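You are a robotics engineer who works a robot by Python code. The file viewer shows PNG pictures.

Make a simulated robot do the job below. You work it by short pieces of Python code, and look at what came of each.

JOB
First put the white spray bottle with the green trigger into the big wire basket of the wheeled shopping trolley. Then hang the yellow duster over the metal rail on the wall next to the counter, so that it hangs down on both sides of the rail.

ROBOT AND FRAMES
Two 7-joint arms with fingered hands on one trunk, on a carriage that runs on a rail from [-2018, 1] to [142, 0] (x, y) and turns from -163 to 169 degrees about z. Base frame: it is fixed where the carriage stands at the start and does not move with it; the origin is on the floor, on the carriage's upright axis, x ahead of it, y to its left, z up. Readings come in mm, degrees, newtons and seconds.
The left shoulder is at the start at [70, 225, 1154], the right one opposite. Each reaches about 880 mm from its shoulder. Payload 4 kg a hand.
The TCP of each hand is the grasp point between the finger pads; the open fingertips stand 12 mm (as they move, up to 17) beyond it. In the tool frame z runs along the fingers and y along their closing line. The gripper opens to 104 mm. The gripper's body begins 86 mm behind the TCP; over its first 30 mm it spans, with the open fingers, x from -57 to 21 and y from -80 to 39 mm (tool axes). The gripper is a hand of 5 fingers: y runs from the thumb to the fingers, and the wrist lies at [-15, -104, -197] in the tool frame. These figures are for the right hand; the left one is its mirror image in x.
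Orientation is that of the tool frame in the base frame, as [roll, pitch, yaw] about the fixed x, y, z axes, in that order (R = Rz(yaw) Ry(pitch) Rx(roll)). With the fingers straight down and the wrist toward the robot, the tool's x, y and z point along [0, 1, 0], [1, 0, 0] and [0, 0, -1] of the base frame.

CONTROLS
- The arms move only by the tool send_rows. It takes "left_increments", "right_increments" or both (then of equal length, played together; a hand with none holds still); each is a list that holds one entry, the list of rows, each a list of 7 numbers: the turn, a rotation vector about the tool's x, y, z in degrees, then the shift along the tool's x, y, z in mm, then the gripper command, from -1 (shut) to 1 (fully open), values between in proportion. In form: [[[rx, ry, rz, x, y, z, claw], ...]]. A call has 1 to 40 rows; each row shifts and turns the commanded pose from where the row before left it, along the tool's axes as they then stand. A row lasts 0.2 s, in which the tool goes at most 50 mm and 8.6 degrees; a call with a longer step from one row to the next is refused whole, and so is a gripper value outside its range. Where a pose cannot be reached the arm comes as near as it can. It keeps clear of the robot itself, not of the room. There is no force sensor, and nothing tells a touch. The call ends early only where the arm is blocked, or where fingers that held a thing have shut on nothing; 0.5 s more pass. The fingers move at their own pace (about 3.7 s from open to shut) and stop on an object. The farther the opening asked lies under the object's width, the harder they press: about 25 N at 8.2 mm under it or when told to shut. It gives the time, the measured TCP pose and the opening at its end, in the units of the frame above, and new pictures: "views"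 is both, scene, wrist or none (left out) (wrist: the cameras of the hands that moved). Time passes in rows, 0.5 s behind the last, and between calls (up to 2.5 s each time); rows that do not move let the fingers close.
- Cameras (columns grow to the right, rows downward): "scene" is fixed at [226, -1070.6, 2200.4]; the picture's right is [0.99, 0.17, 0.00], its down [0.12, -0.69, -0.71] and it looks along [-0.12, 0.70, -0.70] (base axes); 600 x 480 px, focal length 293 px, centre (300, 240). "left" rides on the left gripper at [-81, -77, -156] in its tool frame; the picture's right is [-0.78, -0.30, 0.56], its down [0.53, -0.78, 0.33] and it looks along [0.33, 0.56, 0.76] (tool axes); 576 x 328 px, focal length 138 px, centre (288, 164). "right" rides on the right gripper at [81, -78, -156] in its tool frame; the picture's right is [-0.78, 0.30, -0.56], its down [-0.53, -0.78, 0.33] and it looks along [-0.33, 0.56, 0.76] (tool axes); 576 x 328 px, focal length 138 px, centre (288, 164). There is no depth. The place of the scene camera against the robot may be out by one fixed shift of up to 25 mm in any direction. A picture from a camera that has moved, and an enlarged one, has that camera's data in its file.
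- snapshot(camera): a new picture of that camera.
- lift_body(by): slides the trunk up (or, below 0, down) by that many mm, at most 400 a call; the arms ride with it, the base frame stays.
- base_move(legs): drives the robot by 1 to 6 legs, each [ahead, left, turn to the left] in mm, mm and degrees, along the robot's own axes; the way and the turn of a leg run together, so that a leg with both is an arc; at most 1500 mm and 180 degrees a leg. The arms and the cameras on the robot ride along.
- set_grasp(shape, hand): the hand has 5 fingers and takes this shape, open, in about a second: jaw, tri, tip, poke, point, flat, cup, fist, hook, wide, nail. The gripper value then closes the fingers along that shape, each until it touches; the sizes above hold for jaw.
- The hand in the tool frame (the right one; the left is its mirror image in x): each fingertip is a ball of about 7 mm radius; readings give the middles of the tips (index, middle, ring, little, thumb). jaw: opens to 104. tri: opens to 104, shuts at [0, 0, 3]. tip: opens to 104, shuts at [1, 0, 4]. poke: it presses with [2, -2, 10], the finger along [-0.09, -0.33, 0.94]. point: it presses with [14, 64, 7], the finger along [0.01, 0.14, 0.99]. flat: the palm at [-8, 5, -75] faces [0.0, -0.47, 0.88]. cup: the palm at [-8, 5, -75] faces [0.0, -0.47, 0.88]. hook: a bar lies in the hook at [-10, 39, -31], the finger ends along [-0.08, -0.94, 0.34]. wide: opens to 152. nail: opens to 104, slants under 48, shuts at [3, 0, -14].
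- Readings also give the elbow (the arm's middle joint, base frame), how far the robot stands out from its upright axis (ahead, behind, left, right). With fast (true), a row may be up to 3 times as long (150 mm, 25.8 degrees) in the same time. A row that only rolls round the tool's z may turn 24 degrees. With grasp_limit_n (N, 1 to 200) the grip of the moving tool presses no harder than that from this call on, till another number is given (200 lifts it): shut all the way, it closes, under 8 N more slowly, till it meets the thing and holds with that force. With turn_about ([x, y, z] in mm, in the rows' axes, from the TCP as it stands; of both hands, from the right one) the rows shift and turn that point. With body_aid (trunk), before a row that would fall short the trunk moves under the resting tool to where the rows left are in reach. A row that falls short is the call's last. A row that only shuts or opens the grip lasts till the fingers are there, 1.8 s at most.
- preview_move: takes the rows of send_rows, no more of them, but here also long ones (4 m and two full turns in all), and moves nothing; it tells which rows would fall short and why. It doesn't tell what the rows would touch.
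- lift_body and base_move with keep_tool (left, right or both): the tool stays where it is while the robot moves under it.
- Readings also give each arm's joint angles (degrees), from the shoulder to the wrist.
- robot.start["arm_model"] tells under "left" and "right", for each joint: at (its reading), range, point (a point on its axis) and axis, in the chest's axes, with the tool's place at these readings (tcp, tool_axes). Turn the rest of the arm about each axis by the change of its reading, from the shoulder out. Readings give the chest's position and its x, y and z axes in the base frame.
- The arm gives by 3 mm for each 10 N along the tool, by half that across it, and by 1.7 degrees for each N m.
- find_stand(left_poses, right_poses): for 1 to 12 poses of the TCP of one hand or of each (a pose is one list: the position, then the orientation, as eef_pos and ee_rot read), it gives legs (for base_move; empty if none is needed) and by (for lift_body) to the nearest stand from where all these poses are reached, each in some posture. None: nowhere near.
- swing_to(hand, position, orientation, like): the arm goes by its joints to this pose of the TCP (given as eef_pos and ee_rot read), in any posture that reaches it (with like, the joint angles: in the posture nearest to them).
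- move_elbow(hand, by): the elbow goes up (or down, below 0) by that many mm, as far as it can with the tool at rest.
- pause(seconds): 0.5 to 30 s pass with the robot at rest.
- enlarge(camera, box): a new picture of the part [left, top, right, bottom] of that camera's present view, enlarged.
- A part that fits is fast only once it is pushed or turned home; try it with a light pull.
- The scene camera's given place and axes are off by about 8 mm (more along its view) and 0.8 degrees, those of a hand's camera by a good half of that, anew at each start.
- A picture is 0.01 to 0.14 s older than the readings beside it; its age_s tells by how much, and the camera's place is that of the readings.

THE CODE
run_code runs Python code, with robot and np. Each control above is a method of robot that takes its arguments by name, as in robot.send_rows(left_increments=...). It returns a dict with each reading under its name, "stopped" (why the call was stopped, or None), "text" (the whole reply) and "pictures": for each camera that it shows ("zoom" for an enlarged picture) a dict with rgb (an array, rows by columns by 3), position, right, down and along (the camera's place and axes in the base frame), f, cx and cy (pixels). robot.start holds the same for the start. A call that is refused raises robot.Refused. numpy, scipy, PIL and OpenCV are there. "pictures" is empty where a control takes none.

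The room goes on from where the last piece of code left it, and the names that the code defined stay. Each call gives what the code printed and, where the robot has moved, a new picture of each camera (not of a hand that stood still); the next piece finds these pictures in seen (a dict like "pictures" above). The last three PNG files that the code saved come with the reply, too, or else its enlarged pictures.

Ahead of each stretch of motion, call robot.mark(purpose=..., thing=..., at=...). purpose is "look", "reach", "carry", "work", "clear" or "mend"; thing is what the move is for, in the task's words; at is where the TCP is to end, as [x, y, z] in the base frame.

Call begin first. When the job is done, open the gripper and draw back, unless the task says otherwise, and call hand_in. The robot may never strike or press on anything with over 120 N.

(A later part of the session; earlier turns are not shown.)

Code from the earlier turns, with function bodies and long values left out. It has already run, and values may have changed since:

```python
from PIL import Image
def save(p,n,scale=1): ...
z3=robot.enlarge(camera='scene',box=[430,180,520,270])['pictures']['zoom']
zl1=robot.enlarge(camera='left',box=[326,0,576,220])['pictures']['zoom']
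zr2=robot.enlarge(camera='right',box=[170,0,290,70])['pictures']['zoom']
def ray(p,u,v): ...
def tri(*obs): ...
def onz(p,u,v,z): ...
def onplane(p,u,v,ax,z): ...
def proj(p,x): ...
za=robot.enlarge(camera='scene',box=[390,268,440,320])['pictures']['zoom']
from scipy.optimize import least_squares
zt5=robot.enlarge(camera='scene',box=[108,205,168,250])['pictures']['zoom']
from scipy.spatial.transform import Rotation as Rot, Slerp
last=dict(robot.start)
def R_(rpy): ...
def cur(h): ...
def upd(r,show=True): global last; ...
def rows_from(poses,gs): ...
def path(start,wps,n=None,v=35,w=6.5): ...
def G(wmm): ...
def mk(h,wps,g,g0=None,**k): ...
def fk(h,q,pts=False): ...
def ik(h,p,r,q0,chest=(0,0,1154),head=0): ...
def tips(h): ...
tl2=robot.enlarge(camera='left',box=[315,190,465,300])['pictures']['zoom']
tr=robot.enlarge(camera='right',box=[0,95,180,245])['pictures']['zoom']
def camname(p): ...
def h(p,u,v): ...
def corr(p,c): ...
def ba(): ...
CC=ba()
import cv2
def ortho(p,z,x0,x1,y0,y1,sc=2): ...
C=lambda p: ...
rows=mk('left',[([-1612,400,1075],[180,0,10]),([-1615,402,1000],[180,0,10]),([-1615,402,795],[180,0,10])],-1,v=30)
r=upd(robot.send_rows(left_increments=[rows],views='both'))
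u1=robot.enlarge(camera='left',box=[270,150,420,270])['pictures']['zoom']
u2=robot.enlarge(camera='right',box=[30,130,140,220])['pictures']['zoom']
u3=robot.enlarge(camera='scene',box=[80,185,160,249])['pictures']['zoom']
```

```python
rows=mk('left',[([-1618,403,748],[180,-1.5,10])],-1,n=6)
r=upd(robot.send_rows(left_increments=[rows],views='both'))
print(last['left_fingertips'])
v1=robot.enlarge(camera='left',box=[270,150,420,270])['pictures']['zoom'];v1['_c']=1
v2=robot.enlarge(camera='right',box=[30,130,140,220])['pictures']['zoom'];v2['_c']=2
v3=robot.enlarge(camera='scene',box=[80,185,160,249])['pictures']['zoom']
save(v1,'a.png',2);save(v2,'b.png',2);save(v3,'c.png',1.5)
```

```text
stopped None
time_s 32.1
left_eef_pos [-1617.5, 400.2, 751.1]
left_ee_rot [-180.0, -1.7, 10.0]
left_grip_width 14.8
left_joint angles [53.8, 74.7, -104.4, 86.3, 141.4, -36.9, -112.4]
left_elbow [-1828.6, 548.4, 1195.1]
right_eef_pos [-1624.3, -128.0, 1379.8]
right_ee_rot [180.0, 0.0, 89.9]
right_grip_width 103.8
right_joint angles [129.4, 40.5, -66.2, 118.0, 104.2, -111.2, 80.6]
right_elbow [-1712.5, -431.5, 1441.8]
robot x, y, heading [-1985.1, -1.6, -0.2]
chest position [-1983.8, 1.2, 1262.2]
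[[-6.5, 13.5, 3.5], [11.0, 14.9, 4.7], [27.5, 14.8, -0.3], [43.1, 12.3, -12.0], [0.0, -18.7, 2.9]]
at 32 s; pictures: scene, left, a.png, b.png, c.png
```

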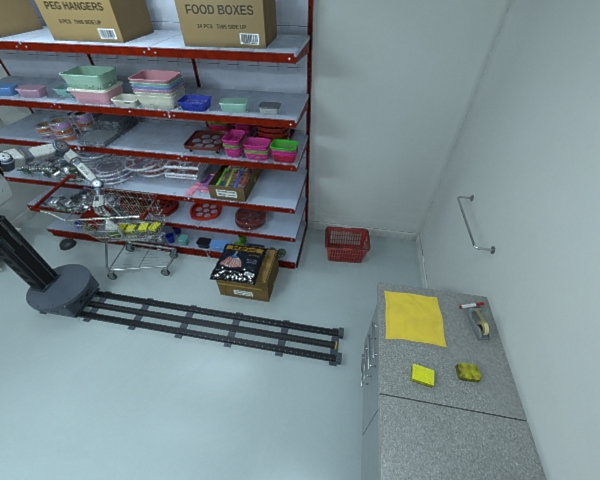

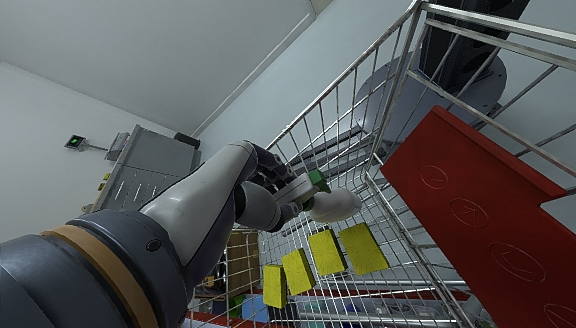

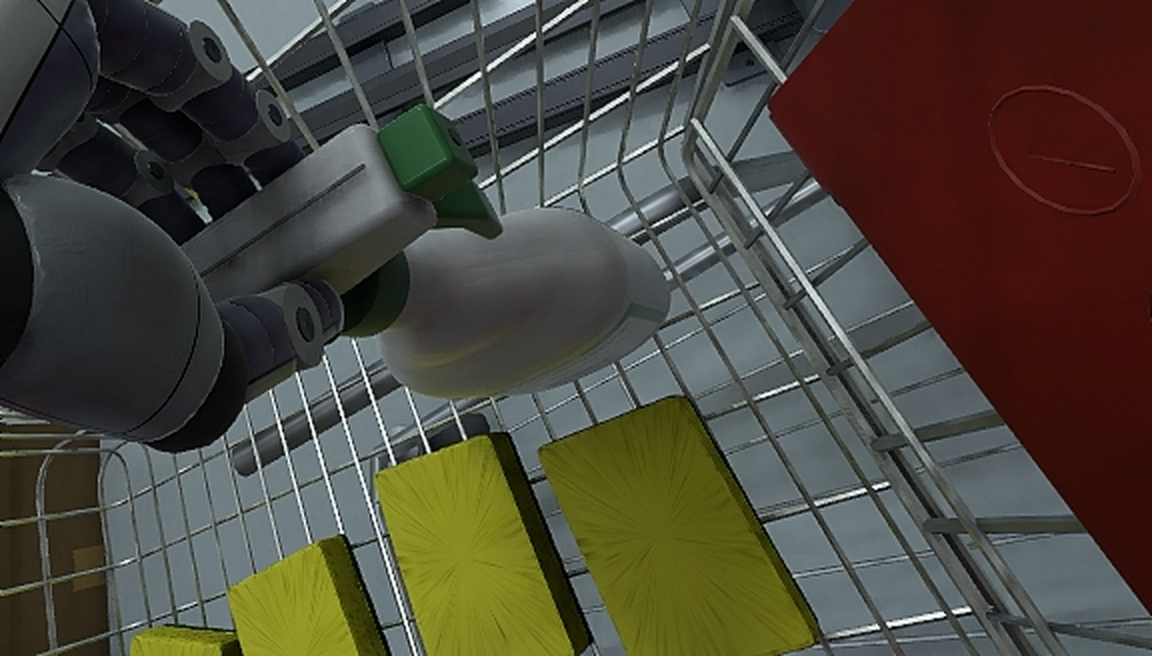

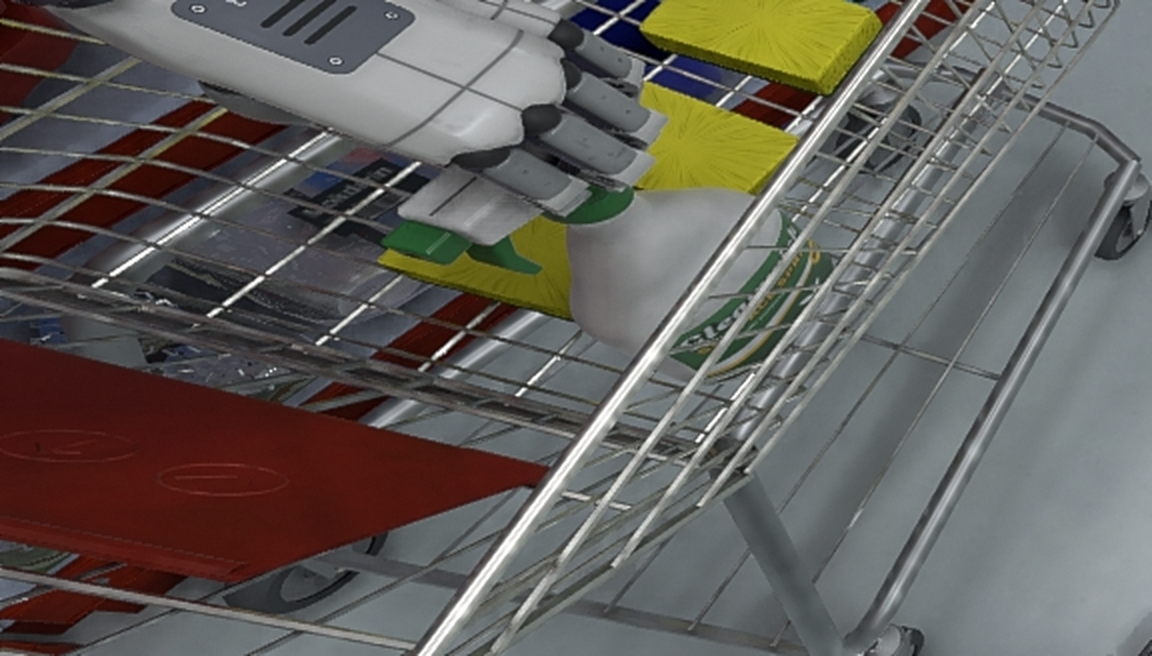

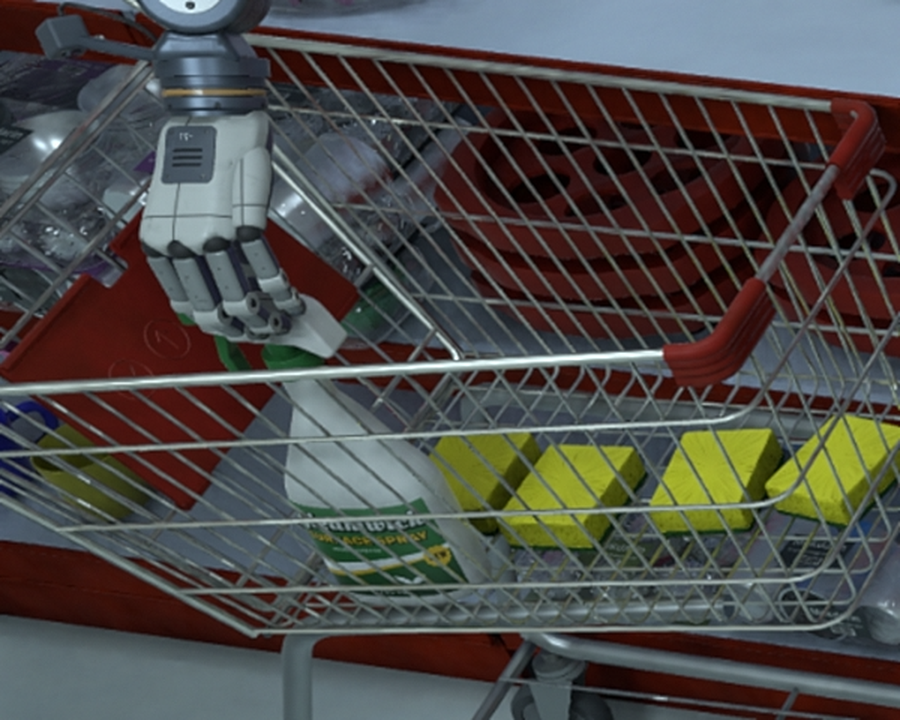

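```python
robot.mark(purpose='clear',thing='white spray bottle with the green trigger',at=[-1617,402,840])
rows=[[0,0,0,0,0,0,G(58)]]+mk('left',[([-1617,401,840],[180,-1,10])],G(58),n=5)
r=upd(robot.send_rows(left_increments=[rows],views='both'))
v1=robot.enlarge(camera='left',box=[270,150,420,270])['pictures']['zoom'];v1['_c']=1
v2=robot.enlarge(camera='right',box=[30,130,140,220])['pictures']['zoom'];v2['_c']=2
v3=robot.enlarge(camera='scene',box=[80,185,160,249])['pictures']['zoom']
save(v1,'a.png',2);save(v2,'b.png',2);save(v3,'c.png',1.5)
```

```text
stopped None
time_s 35.3
left_eef_pos [-1615.9, 402.9, 836.8]
left_ee_rot [-179.9, -0.9, 10.0]
left_grip_width 57.7
left_joint angles [61.9, 84.4, -100.8, 97.8, 129.7, -44.4, -97.2]
left_elbow [-1867.6, 564.9, 1234.8]
right_eef_pos [-1624.1, -128.0, 1379.7]
right_ee_rot [180.0, 0.0, 89.9]
right_grip_width 103.8
right_joint angles [129.4, 40.5, -66.2, 118.0, 104.2, -111.2, 80.5]
right_elbow [-1711.6, -433.0, 1437.7]
robot x, y, heading [-1985.1, -1.6, -0.2]
chest position [-1983.6, 1.3, 1262.1]
at 35 s; pictures: scene, left, a.png, b.png, c.png
```

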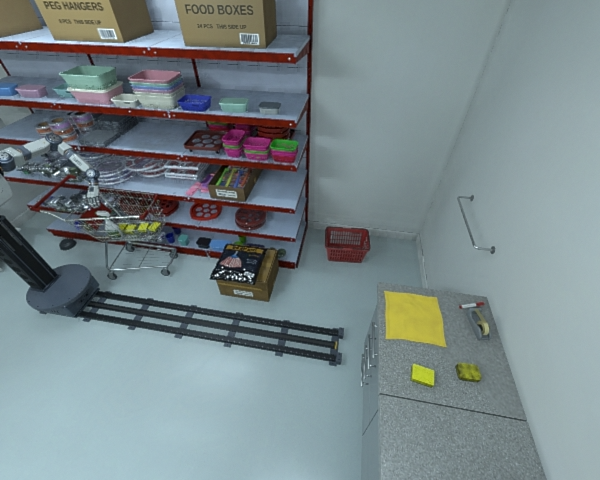

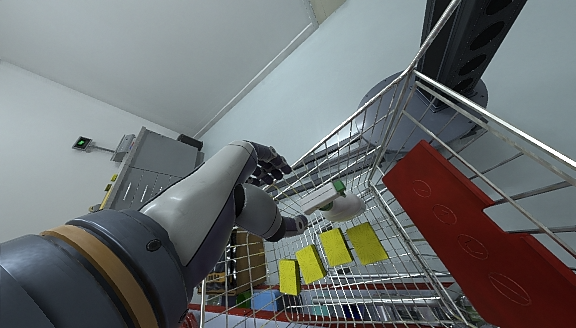

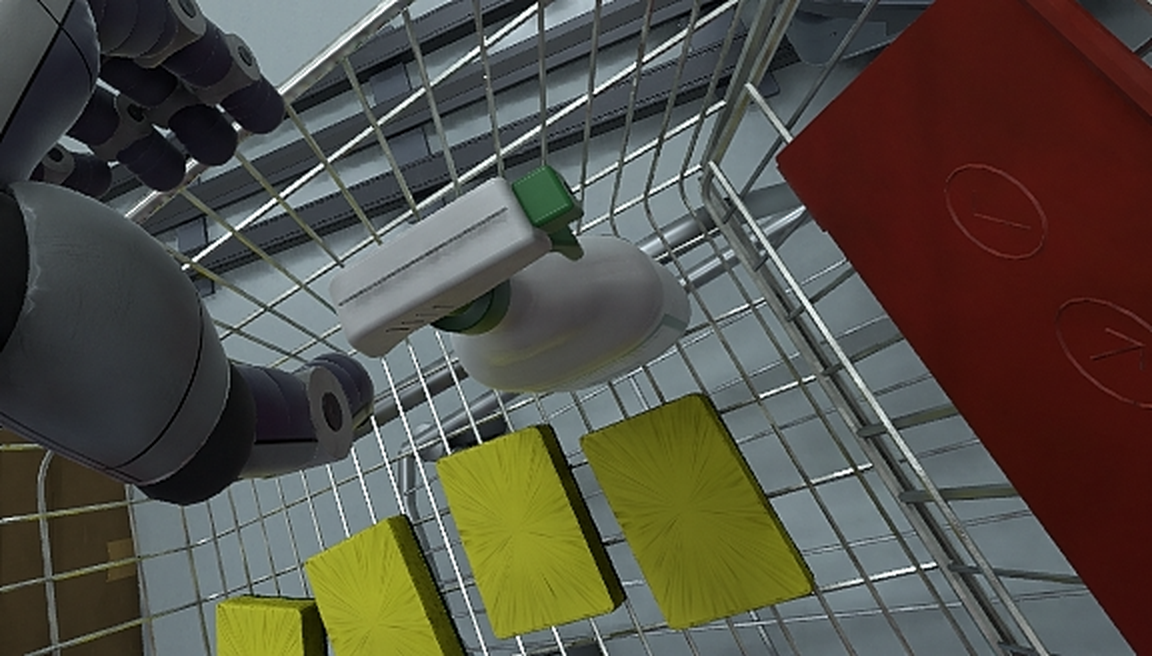

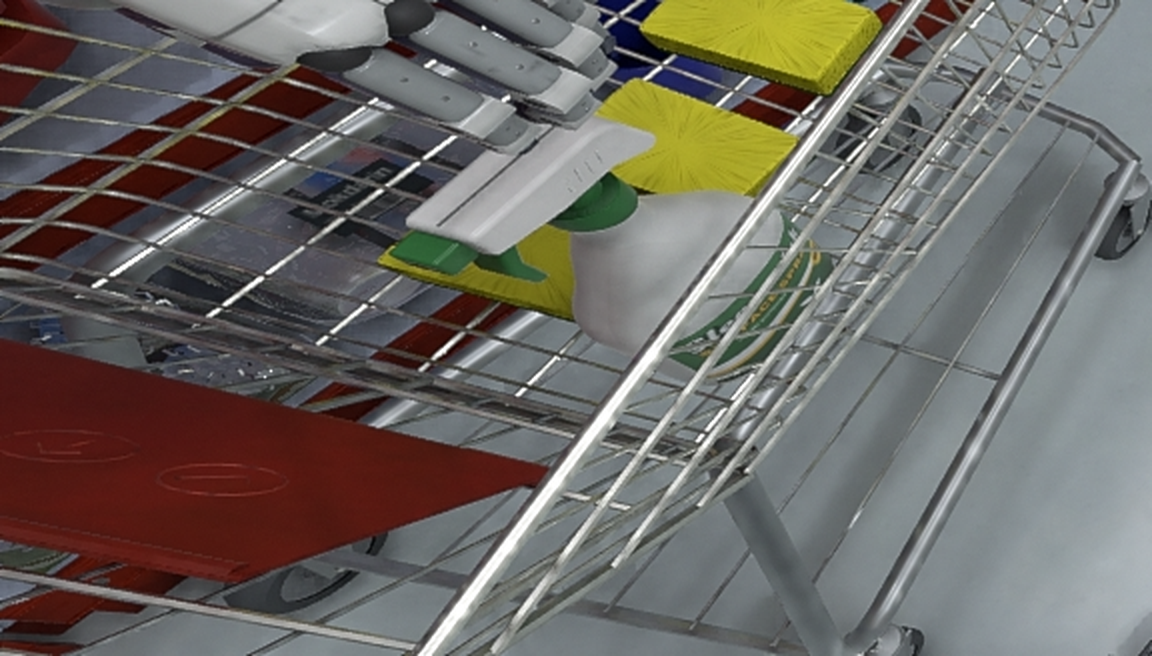

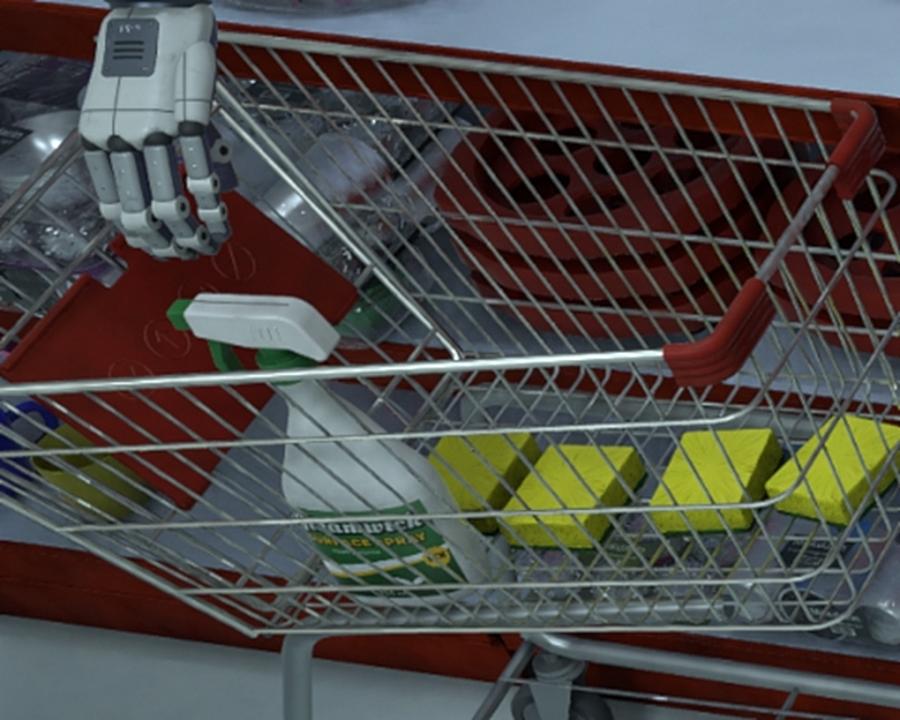

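```python
zR=robot.enlarge(camera='scene',box=[435,185,520,265])['pictures']['zoom']
zD=robot.enlarge(camera='scene',box=[370,278,470,358])['pictures']['zoom']
# rail line along y: fit x,z from three cameras
def railfit(obs):
    def f(a):
        out=[]
        for p,u,v in obs:
            o,d=ray(C(p),u,v);n=np.cross(d,[0,1,0]);n/=np.linalg.norm(n);out.append((np.array([a[0],0,a[1]])-o)@n)
        return out
    o=least_squares(f,[975,1050]);return o.x.round(1),np.round(o.fun,1)
print(railfit([(z3,215,110),(z3,255,225),(z3,292,338),(zr2,160,5),(zr2,250,92),(zr2,330,167),(zl1,125,188)]))
print(onz(C(z3),212,94,1053),onz(C(z3),302,360,1053),onz(C(z3),283,96,1053),onz(C(z3),394,373,1053))
def Rp(th,yaw=90): return Rot.from_euler('z',yaw,degrees=True)*Rot.from_euler('x',180-th,degrees=True)
print(Rp(45).as_matrix().round(2))
qL=last['left_joint angles']
for hd in (0,-10):
  for cz in (1264,):
    ch=(138,0,cz);print(hd,cz)
    print(' near',ik('left',[552,-203,890],Rp(0),[60,10,-70,70,100,-60,0],ch,hd))
    print(' far',ik('left',[650,-100,890],Rp(0,0),[60,10,-70,70,100,-60,-60],ch,hd))
    for p,th in [([1035,400,1310],40),([1035,400,1310],50),([1030,400,1140],40),([930,400,1000],40),([930,400,1000],55)]:
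        print(' rail',p,th,ik('left',p,Rp(th),[80,30,-70,40,80,-20,0],ch,hd))
```

```text
(array([ 969.6, 1052.9]), array([ 1.1, -0.8, -0.3, -0.7,  0.5,  0.2, -0.1]))
[ 971.1  646.4 1053. ] [ 972.6  188.2 1053. ] [1055.5  656.8 1053. ] [1059.8  185.  1053. ]
[[ 0.    0.71  0.71]
 [ 1.   -0.   -0.  ]
 [ 0.    0.71 -0.71]]
0 1264
 near (array([ 55.5, -12.6, -91.7,  86.3,  19. , -97.9,  94.5]), np.float64(0.0), np.float64(0.0), array([ 477.,  131., 1078.]), array([ 448., -188., 1087.]))
 far (array([ 60.7,  12.7, -77.7,  78.2,  80.3, -56.6, -33.3]), np.float64(0.0), np.float64(0.0), array([ 503.,  281., 1103.]), array([ 665.,    4., 1087.]))
 rail [1035, 400, 1310] 40 (array([ 99.8,  20.4, -62.8,   8.7,  87.3, -29.5, -26.5]), np.float64(0.3), np.float64(0.1), array([ 526.,  327., 1328.]), array([ 828.,  415., 1394.]))
 rail [1035, 400, 1310] 50 (array([ 92.8,  32.1, -69.1,  32.8,  75.9, -17. ,  -3.7]), np.float64(0.0), np.float64(0.0), array([ 505.,  390., 1286.]), array([ 817.,  415., 1357.]))
 rail [1030, 400, 1140] 40 (array([ 80.8,  32. , -70.4,  32.3,  78.3, -14.2,  -5. ]), np.float64(0.0), np.float64(0.0), array([ 504.,  389., 1223.]), array([ 823.,  415., 1224.]))
 rail [930, 400, 1000] 40 (array([ 41.7,  38.1, -28.6,  65.1,  31.7, -18.3,  15.2]), np.float64(0.0), np.float64(0.0), array([ 403.,  427., 1072.]), array([ 723.,  415., 1084.]))
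 rail [930, 400, 1000] 55 (array([ 52.4,  47.4, -66.4,  62.4, 106.1,  21.8, -34.1]), np.float64(0.0), np.float64(0.0), array([ 406.,  463., 1122.]), array([ 709.,  415., 1028.]))
-10 1264
 near (array([  53.6,   -2.8,  -87.2,   94.1,   16.9, -103.4,   97.3]), np.float64(0.0), np.float64(0.0), array([ 508.,  126., 1064.]), array([ 448., -188., 1087.]))
 far (array([ 56.7,  26.3, -73.1,  89. ,  76.1, -56.1, -26.6]), np.float64(0.0), np.float64(0.0), array([ 530.,  295., 1097.]), array([ 665.,    4., 1087.]))
 rail [1035, 400, 1310] 40 (array([ 95.9,  48.1, -70.2,  41.7,  71. , -31.9,   3. ]), np.float64(0.0), np.float64(0.0), array([ 523.,  405., 1296.]), array([ 828.,  415., 1394.]))
 rail [1035, 400, 1310] 50 (array([ 87.5,  52.1, -62.9,  50.6,  57.9, -21.7,  13.7]), np.float64(0.0), np.float64(0.0), array([ 510.,  424., 1263.]), array([ 817.,  415., 1357.]))
 rail [1030, 400, 1140] 40 (array([ 72.7,  52. , -61.9,  50.5,  56. , -17.9,  17.2]), np.float64(0.0), np.float64(0.0), array([ 503.,  425., 1207.]), array([ 823.,  415., 1224.]))
 rail [930, 400, 1000] 40 (array([ 25. ,  46.9, -10.4,  74.4,  31.7, -20.6,  15.7]), np.float64(0.0), np.float64(0.0), array([ 404.,  431., 1059.]), array([ 723.,  415., 1084.]))
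 rail [930, 400, 1000] 55 (array([ 49.7,  64.3, -73.2,  71.6, 114.3,  30.9, -31. ]), np.float64(0.0), np.float64(0.0), array([ 425.,  481., 1162.]), array([ 709.,  415., 1028.]))
at 35 s; pictures: 064_zoom.png, 065_zoom.png
```

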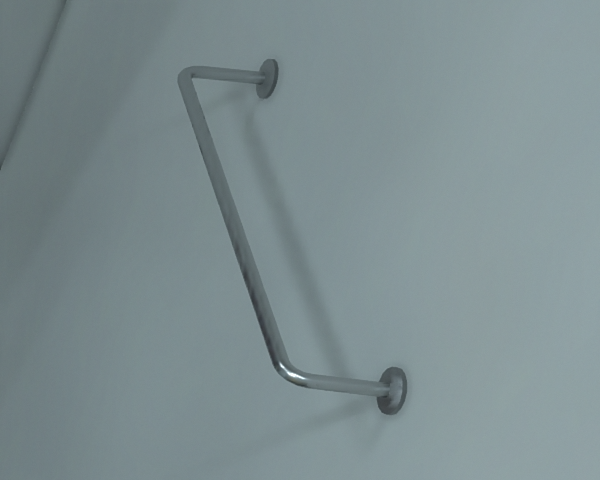

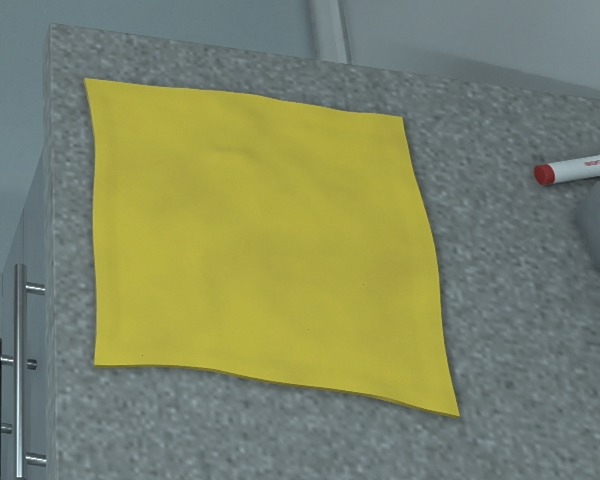

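```python
print([onz(C(zD),*uv,882) for uv in [(85,78),(170,87),(245,93),(330,108),(402,117)]])
robot.mark(purpose='reach',thing='yellow duster',at=[650,-98,890])
rows=mk('left',[([-1590,335,925],[180,0,10]),([-1464,-12,975],[180,0,11])],G(46),v=40)
r=robot.preview_move(left_increments=[rows]);print(r['text'])
assert 'every row' in r['text']
r=upd(robot.send_rows(left_increments=[rows]))
r=upd(robot.base_move(legs=[[1500,0,0],[622,0,-10]]));print(r['text'])
```

```text
[array([512.6, -61.6, 882. ]), array([588.4, -58.3, 882. ]), array([654.8, -53.1, 882. ]), array([728.6, -56.5, 882. ]), array([790.8, -55.2, 882. ])]
every row is in reach
left fingertips at the last pose, as now bent (base frame): [[-1462.0, -48.0, 973.0], [-1446.0, -44.0, 973.0], [-1430.0, -41.0, 977.0], [-1414.0, -40.0, 989.0], [-1471.0, 25.0, 974.0]]
stopped None
time_s 38.9
left_eef_pos [-1463.6, -12.2, 975.6]
left_ee_rot [179.8, 0.2, 11.0]
left_grip_width 46.0
left_joint angles [85.1, 29.7, -98.5, 95.8, 95.3, -43.4, -17.3]
left_elbow [-1608.8, 374.5, 1231.5]
right_eef_pos [-1624.2, -127.9, 1379.8]
right_ee_rot [180.0, 0.0, 89.9]
right_grip_width 103.8
right_joint angles [129.5, 40.5, -66.2, 117.9, 104.2, -111.3, 80.5]
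right_elbow [-1711.6, -433.0, 1437.7]
robot x, y, heading [-1985.1, -1.6, -0.2]
chest position [-1984.9, 0.7, 1261.9]
stopped None
time_s 49.8
left_eef_pos [643.4, -93.2, 974.9]
left_ee_rot [179.7, 0.1, 1.9]
left_grip_width 46.0
left_joint angles [85.1, 29.8, -98.5, 95.9, 95.3, -43.4, -17.3]
left_elbow [560.0, 313.4, 1233.7]
right_eef_pos [466.6, -182.9, 1378.9]
right_ee_rot [-180.0, 0.0, 80.8]
right_grip_width 103.8
right_joint angles [129.5, 40.5, -66.2, 117.9, 104.2, -111.3, 80.5]
right_elbow [331.3, -469.5, 1438.1]
robot x, y, heading [126.3, 1.1, -9.1]
chest position [132.1, 0.6, 1262.0]
time_s: 49.8
left_eef_pos: [643.4, -93.2, 974.9]
left_ee_rot: [179.7, 0.1, 1.9]
left_grip_width: 46.0
left_shape: jaw
left_fingertips: [[-6.1, 30.0, 4.1], [11.9, 29.9, 4.1], [27.1, 31.3, 0.8], [43.1, 32.9, -12.3], [-0.6, -30.8, 3.0]]
left_joint angles: [85.1, 29.8, -98.5, 95.9, 95.3, -43.4, -17.3]
left_elbow: [560.0, 313.4, 1233.7]
right_eef_pos: [466.6, -182.9, 1378.9]
right_ee_rot: [-180.0, 0.0, 80.8]
right_grip_width: 103.8
right_shape: jaw
right_fingertips: [[5.7, 58.2, 3.8], [-11.0, 59.2, 4.3], [-28.4, 59.6, 0.0], [-42.4, 56.7, -19.0], [0.2, -58.7, 2.2]]
right_joint angles: [129.5, 40.5, -66.2, 117.9, 104.2, -111.3, 80.5]
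right_elbow: [331.3, -469.5, 1438.1]
trunk travel left (down, up): [-756.0, 184.0]
robot x, y, heading: [126.3, 1.1, -9.1]
stands out: [587.0, 2358.0, 446.0, 506.0]
chest position: [132.1, 0.6, 1262.0]
chest axes: [[0.9871, -0.1603, -0.0008], [0.1603, 0.9871, -0.0001], [0.0008, 0.0, 1.0]]
at 50 s; pictures: scene, right, left
```

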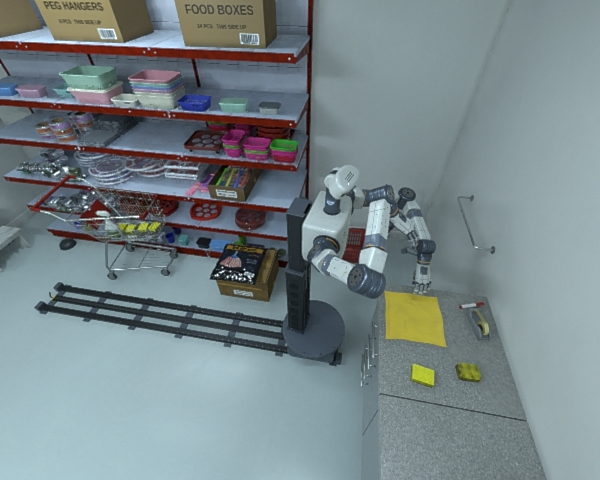

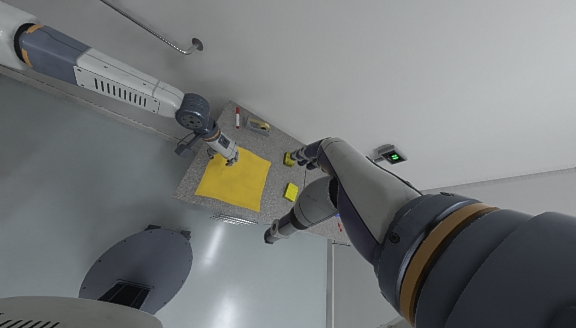

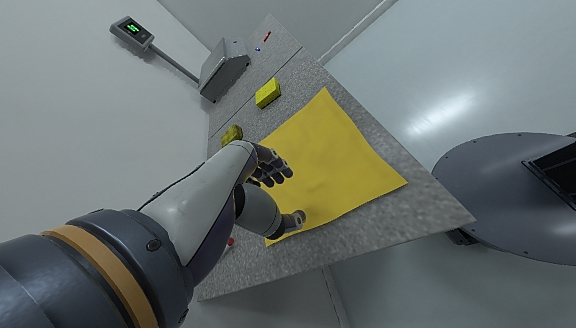

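```python
w1=robot.enlarge(camera='left',box=[220,75,480,260])['pictures']['zoom'];w1['_c']=1
w2=robot.enlarge(camera='right',box=[165,130,290,220])['pictures']['zoom'];w2['_c']=2
w3=robot.enlarge(camera='right',box=[95,0,215,68])['pictures']['zoom'];w3['_c']=2
save(w1,'a.png',2);save(w2,'b.png',2);save(w3,'c.png',2)
for P in [(511,-63,882),(790,-55,882),(793,-337,882),(513,-344,882)]: print(proj(C(w1),P)*2,proj(C(w2),P)*2)
print(proj(C(w3),(1061,184.5,1054))*2,proj(C(w3),(970,300,1053))*2,proj(C(w3),(970,400,1053))*2)
```

```text
[784.4 380. ] [333.8 469.4]
[277. 609.] [531.   68.6]
[220.  261.6] [893.8 236.8]
[488.2  38.4] [804.4 601.6]
[987.4 425.2] [528.2 292.4] [167.   55.2]
at 50 s; pictures: a.png, b.png, c.png
```

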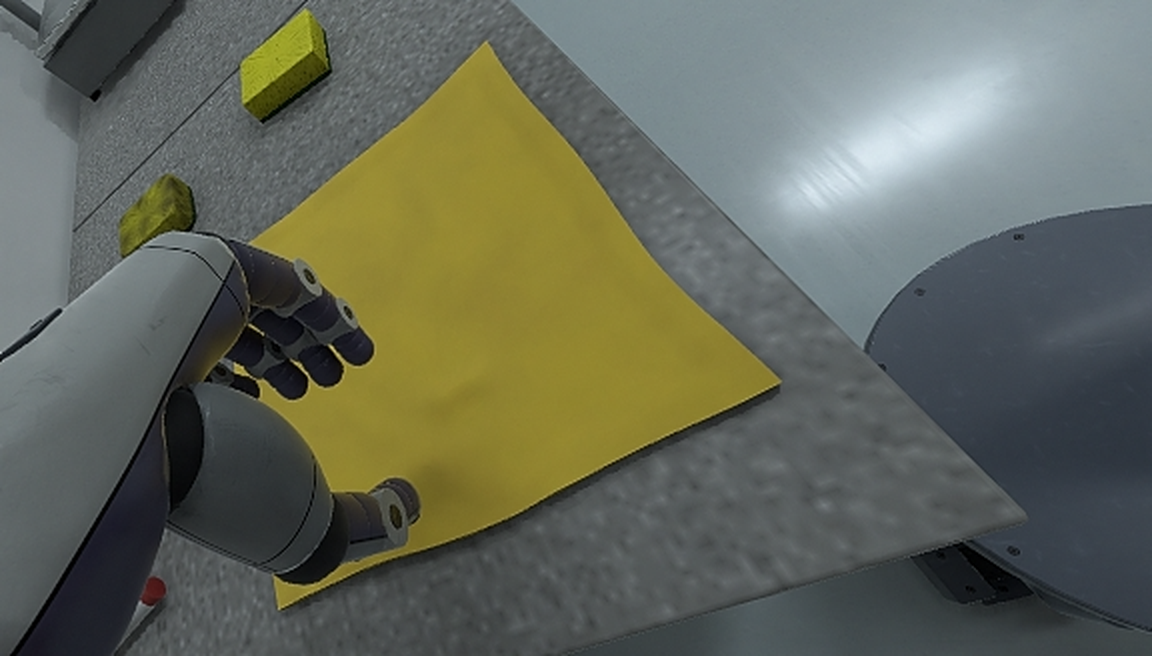

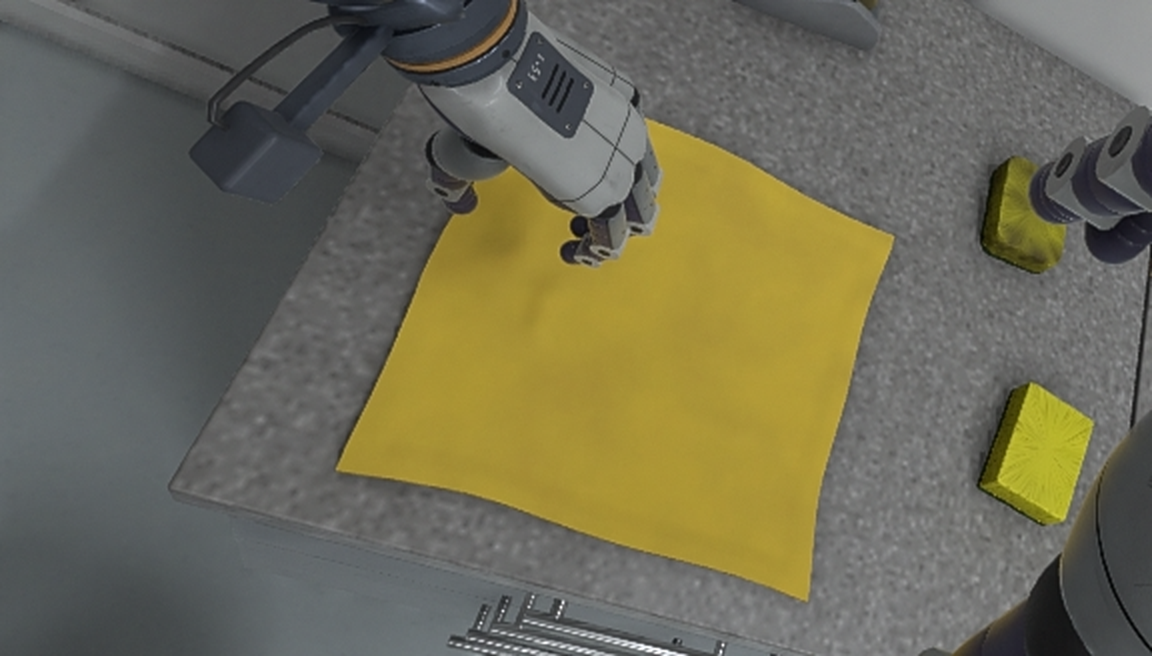

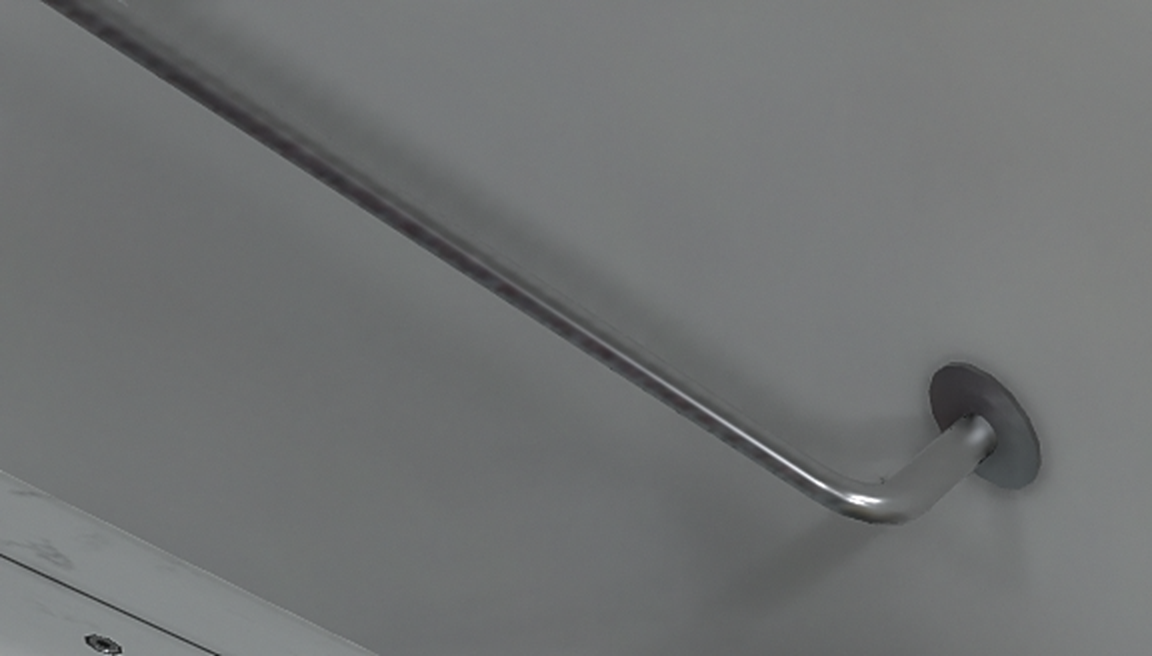

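```python
cmd=cur('left')
def go(wps,g,g0=None,pre=[],post=[],views='both',check=True,extra={},**k):
    global cmd
    ps=path(cmd,wps,**k);n=len(ps)-1
    gs=np.full(n,g) if g0 is None else np.linspace(g0,g,n+1)[1:]
    rows=pre+rows_from(ps,gs)+post
    if check:
        t=robot.preview_move(left_increments=[rows])['text']
        assert 'every row' in t,t
    r=robot.send_rows(left_increments=[rows],views=views,**extra);upd(r,False);cmd=ps[-1]
    for k in ['stopped','time_s','left_eef_pos','left_ee_rot','left_grip_width','left_fingertips','left_joint angles','left_elbow']: print(k,r[k])
    return r
r=go([([648,-97,910],Rp(1,1.5)),([648,-97,889],Rp(1,1.5))],G(46),n=7)
w1=robot.enlarge(camera='left',box=[220,130,380,250])['pictures']['zoom'];w1['_c']=1
w2=robot.enlarge(camera='scene',box=[390,270,450,318])['pictures']['zoom']
save(w1,'a.png',2);save(w2,'b.png',1.5)
```

```text
stopped None
time_s 51.6
left_eef_pos [646.0, -97.0, 891.3]
left_ee_rot [179.1, 0.2, 1.4]
left_grip_width 46.0
left_fingertips [[-6.1, 30.0, 4.1], [11.9, 29.9, 4.1], [27.1, 31.3, 0.8], [43.1, 32.9, -12.3], [-0.6, -30.8, 3.0]]
left_joint angles [76.4, 26.9, -100.9, 88.6, 93.0, -37.0, -23.9]
left_elbow [556.6, 296.6, 1183.0]
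at 52 s; pictures: scene, left, a.png, b.png
```

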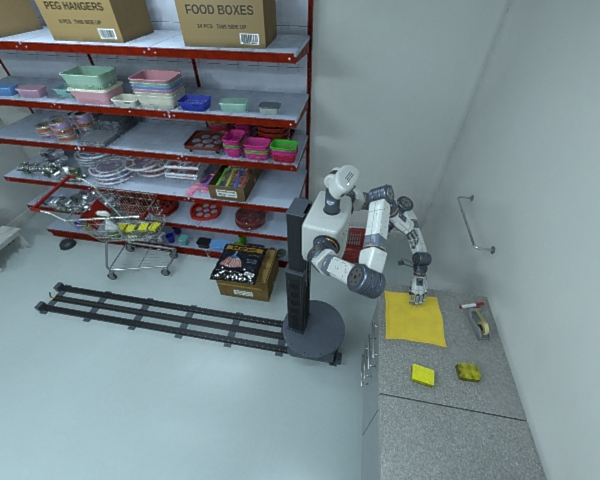

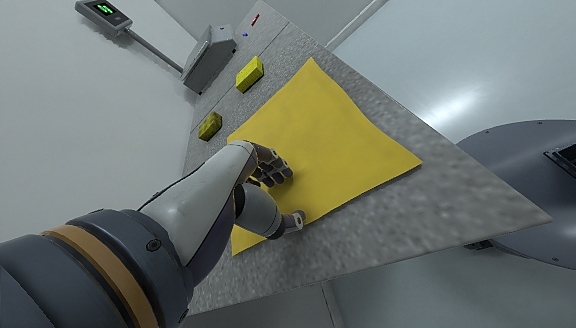

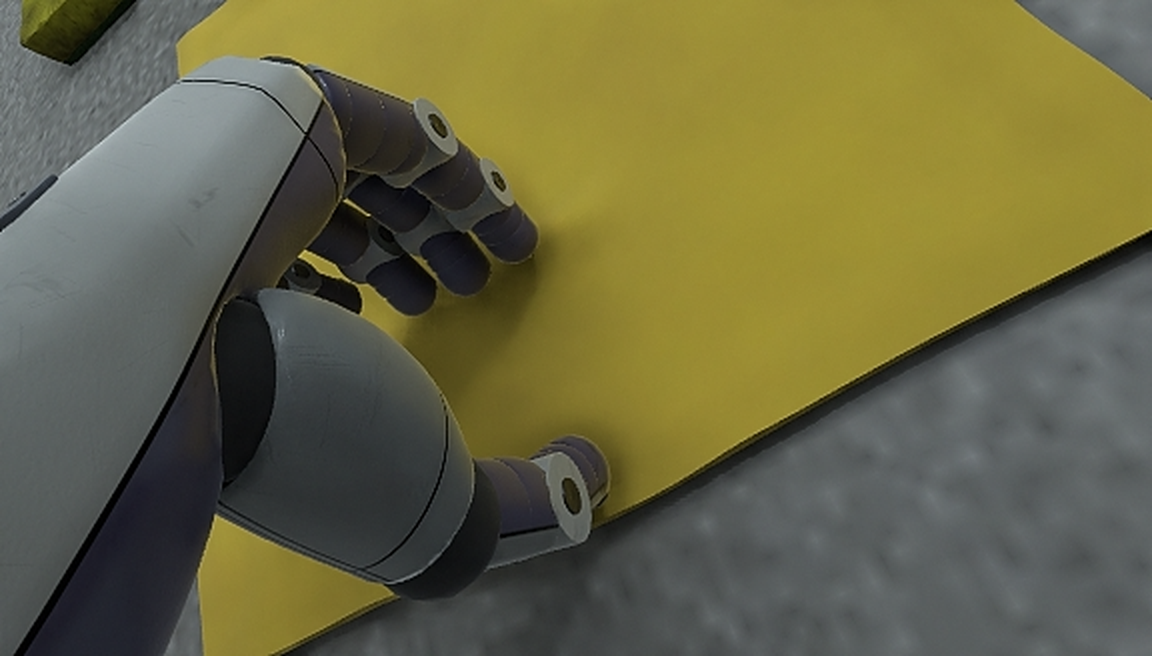

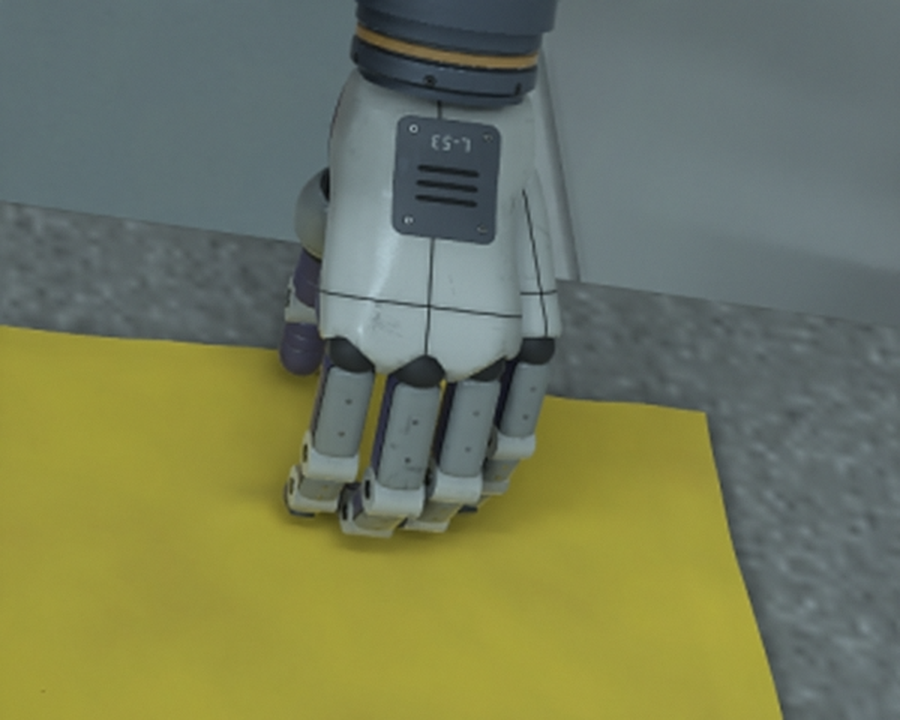

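```python
r=go([([648,-97,887.5],Rp(1,1.5))],G(46),n=1,post=[[0,0,0,0,0,0,-1]]*2)
w1=robot.enlarge(camera='left',box=[220,130,380,250])['pictures']['zoom'];w1['_c']=1
w2=robot.enlarge(camera='scene',box=[375,275,460,350])['pictures']['zoom']
w3=robot.enlarge(camera='right',box=[165,130,290,220])['pictures']['zoom'];w3['_c']=2
save(w1,'a.png',2);save(w2,'b.png',1.5);save(w3,'c.png',2)
```

```text
stopped None
time_s 54.3
left_eef_pos [646.3, -97.3, 889.0]
left_ee_rot [179.1, 0.1, 1.4]
left_grip_width 0.0
left_fingertips [[-7.8, 4.3, 3.4], [10.7, -0.4, 4.0], [26.7, 0.3, -0.4], [43.0, 0.7, -13.4], [-0.1, -2.9, 2.9]]
left_joint angles [76.3, 26.9, -100.9, 88.4, 93.0, -37.0, -24.1]
left_elbow [560.8, 297.7, 1182.0]
at 54 s; pictures: scene, left, a.png, b.png, c.png
```

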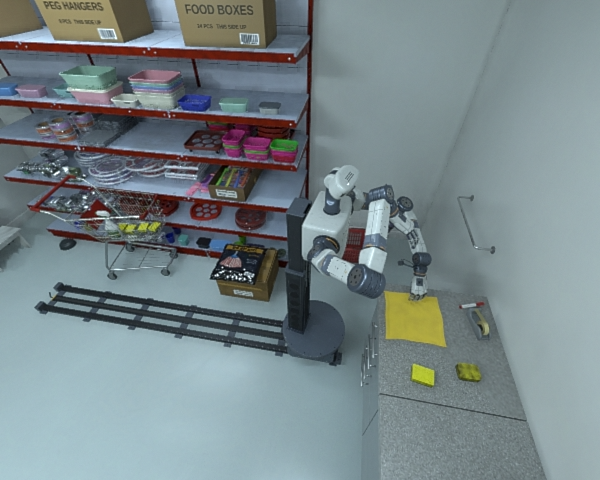

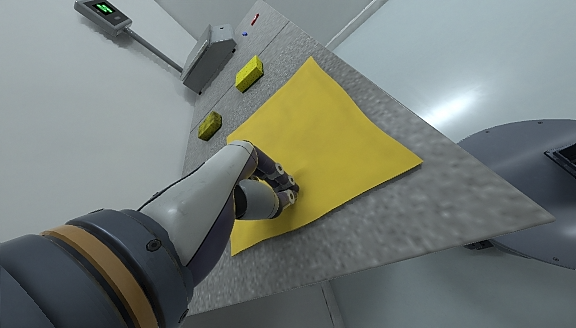

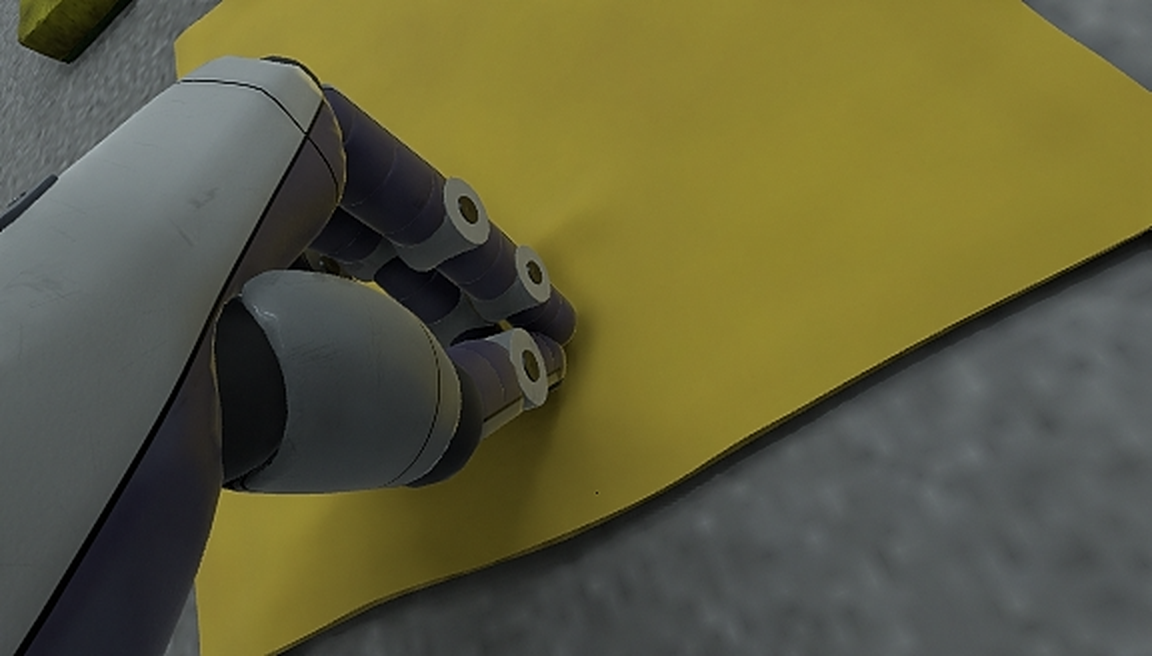

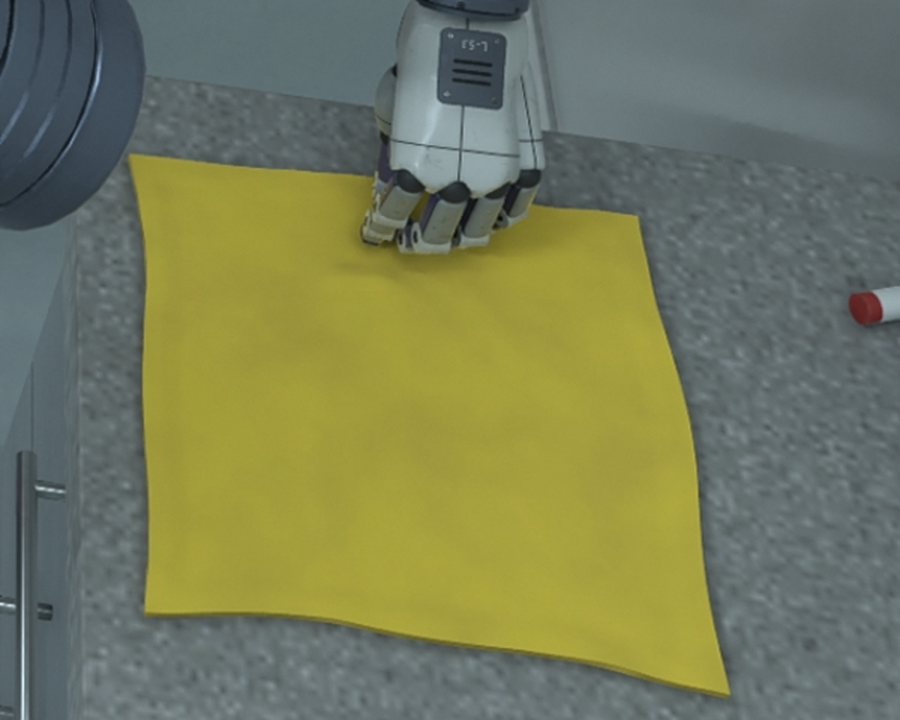

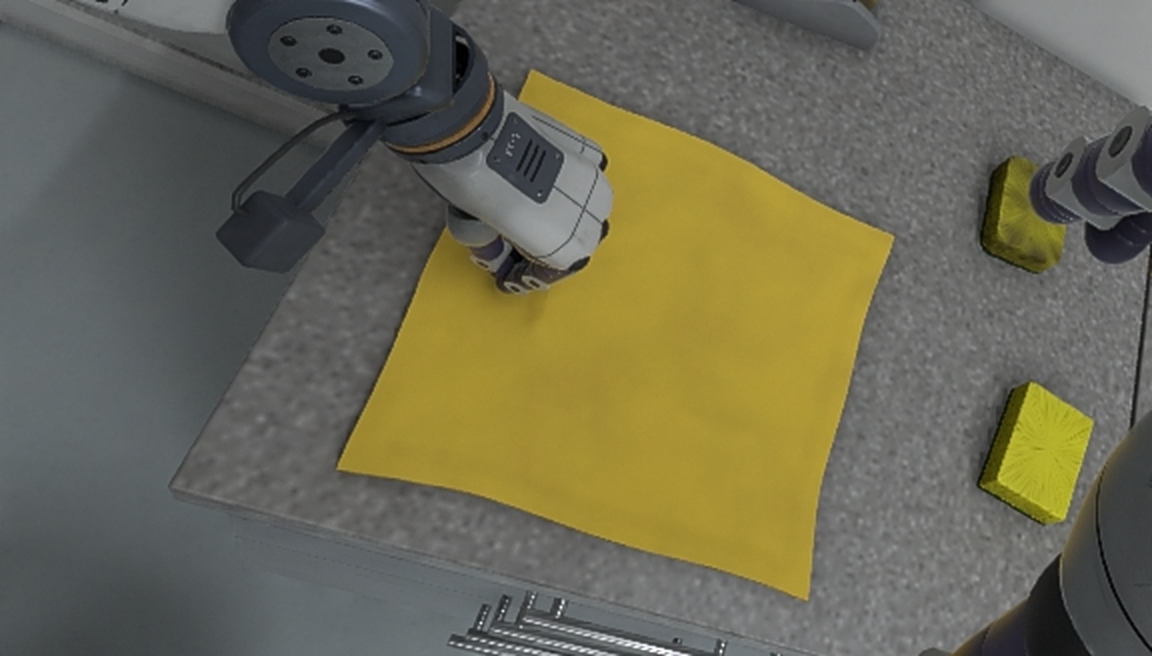

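```python
Lnow=seen['left'];Lnow['_c']=1
ims=[];ZZ={}
for n,(u,v) in dict(FL=(422,162),NL=(311,56),FR=(232,255),CC=(548,219)).items():
    z=robot.enlarge(camera='left',box=[u-28,v-16,u+28,v+16])['pictures']['zoom'];z['_c']=1;ZZ[n]=z;ims.append(np.asarray(z['rgb']))
Image.fromarray(np.vstack([np.hstack(ims[:2]),np.hstack(ims[2:])]).astype('uint8')).save('a.png')
print(Lnow['position'],cur('left')[0]+cur('left')[1].apply([-81,-77,-156]))
for t in tips('left'): print(t.round(1),proj(C(w1),t)*2,proj(C(w2),t)*1.5,proj(C(w3),t)*2)
```

```text
[ 564.4  -18.5 1043.4] [ 563.65343594  -19.85527533 1043.9124271 ]
[ 638.6 -101.8  885.7] [557.2 307.4] [364.8  241.65] [510.  292.4]
[657.  -96.7 885. ] [506.8 358.6] [397.95 239.55] [513.8 263.8]
[673.  -96.9 889.4] [448.8 381.6] [430.05 239.7 ] [526.2 240. ]
[689.3 -96.7 902.3] [368.4 402.2] [467.1  230.55] [540.4 210.8]
[646.1 -94.4 886.1] [541.  347.2] [378.  232.2] [503. 277.]
at 55 s; pictures: a.png
```

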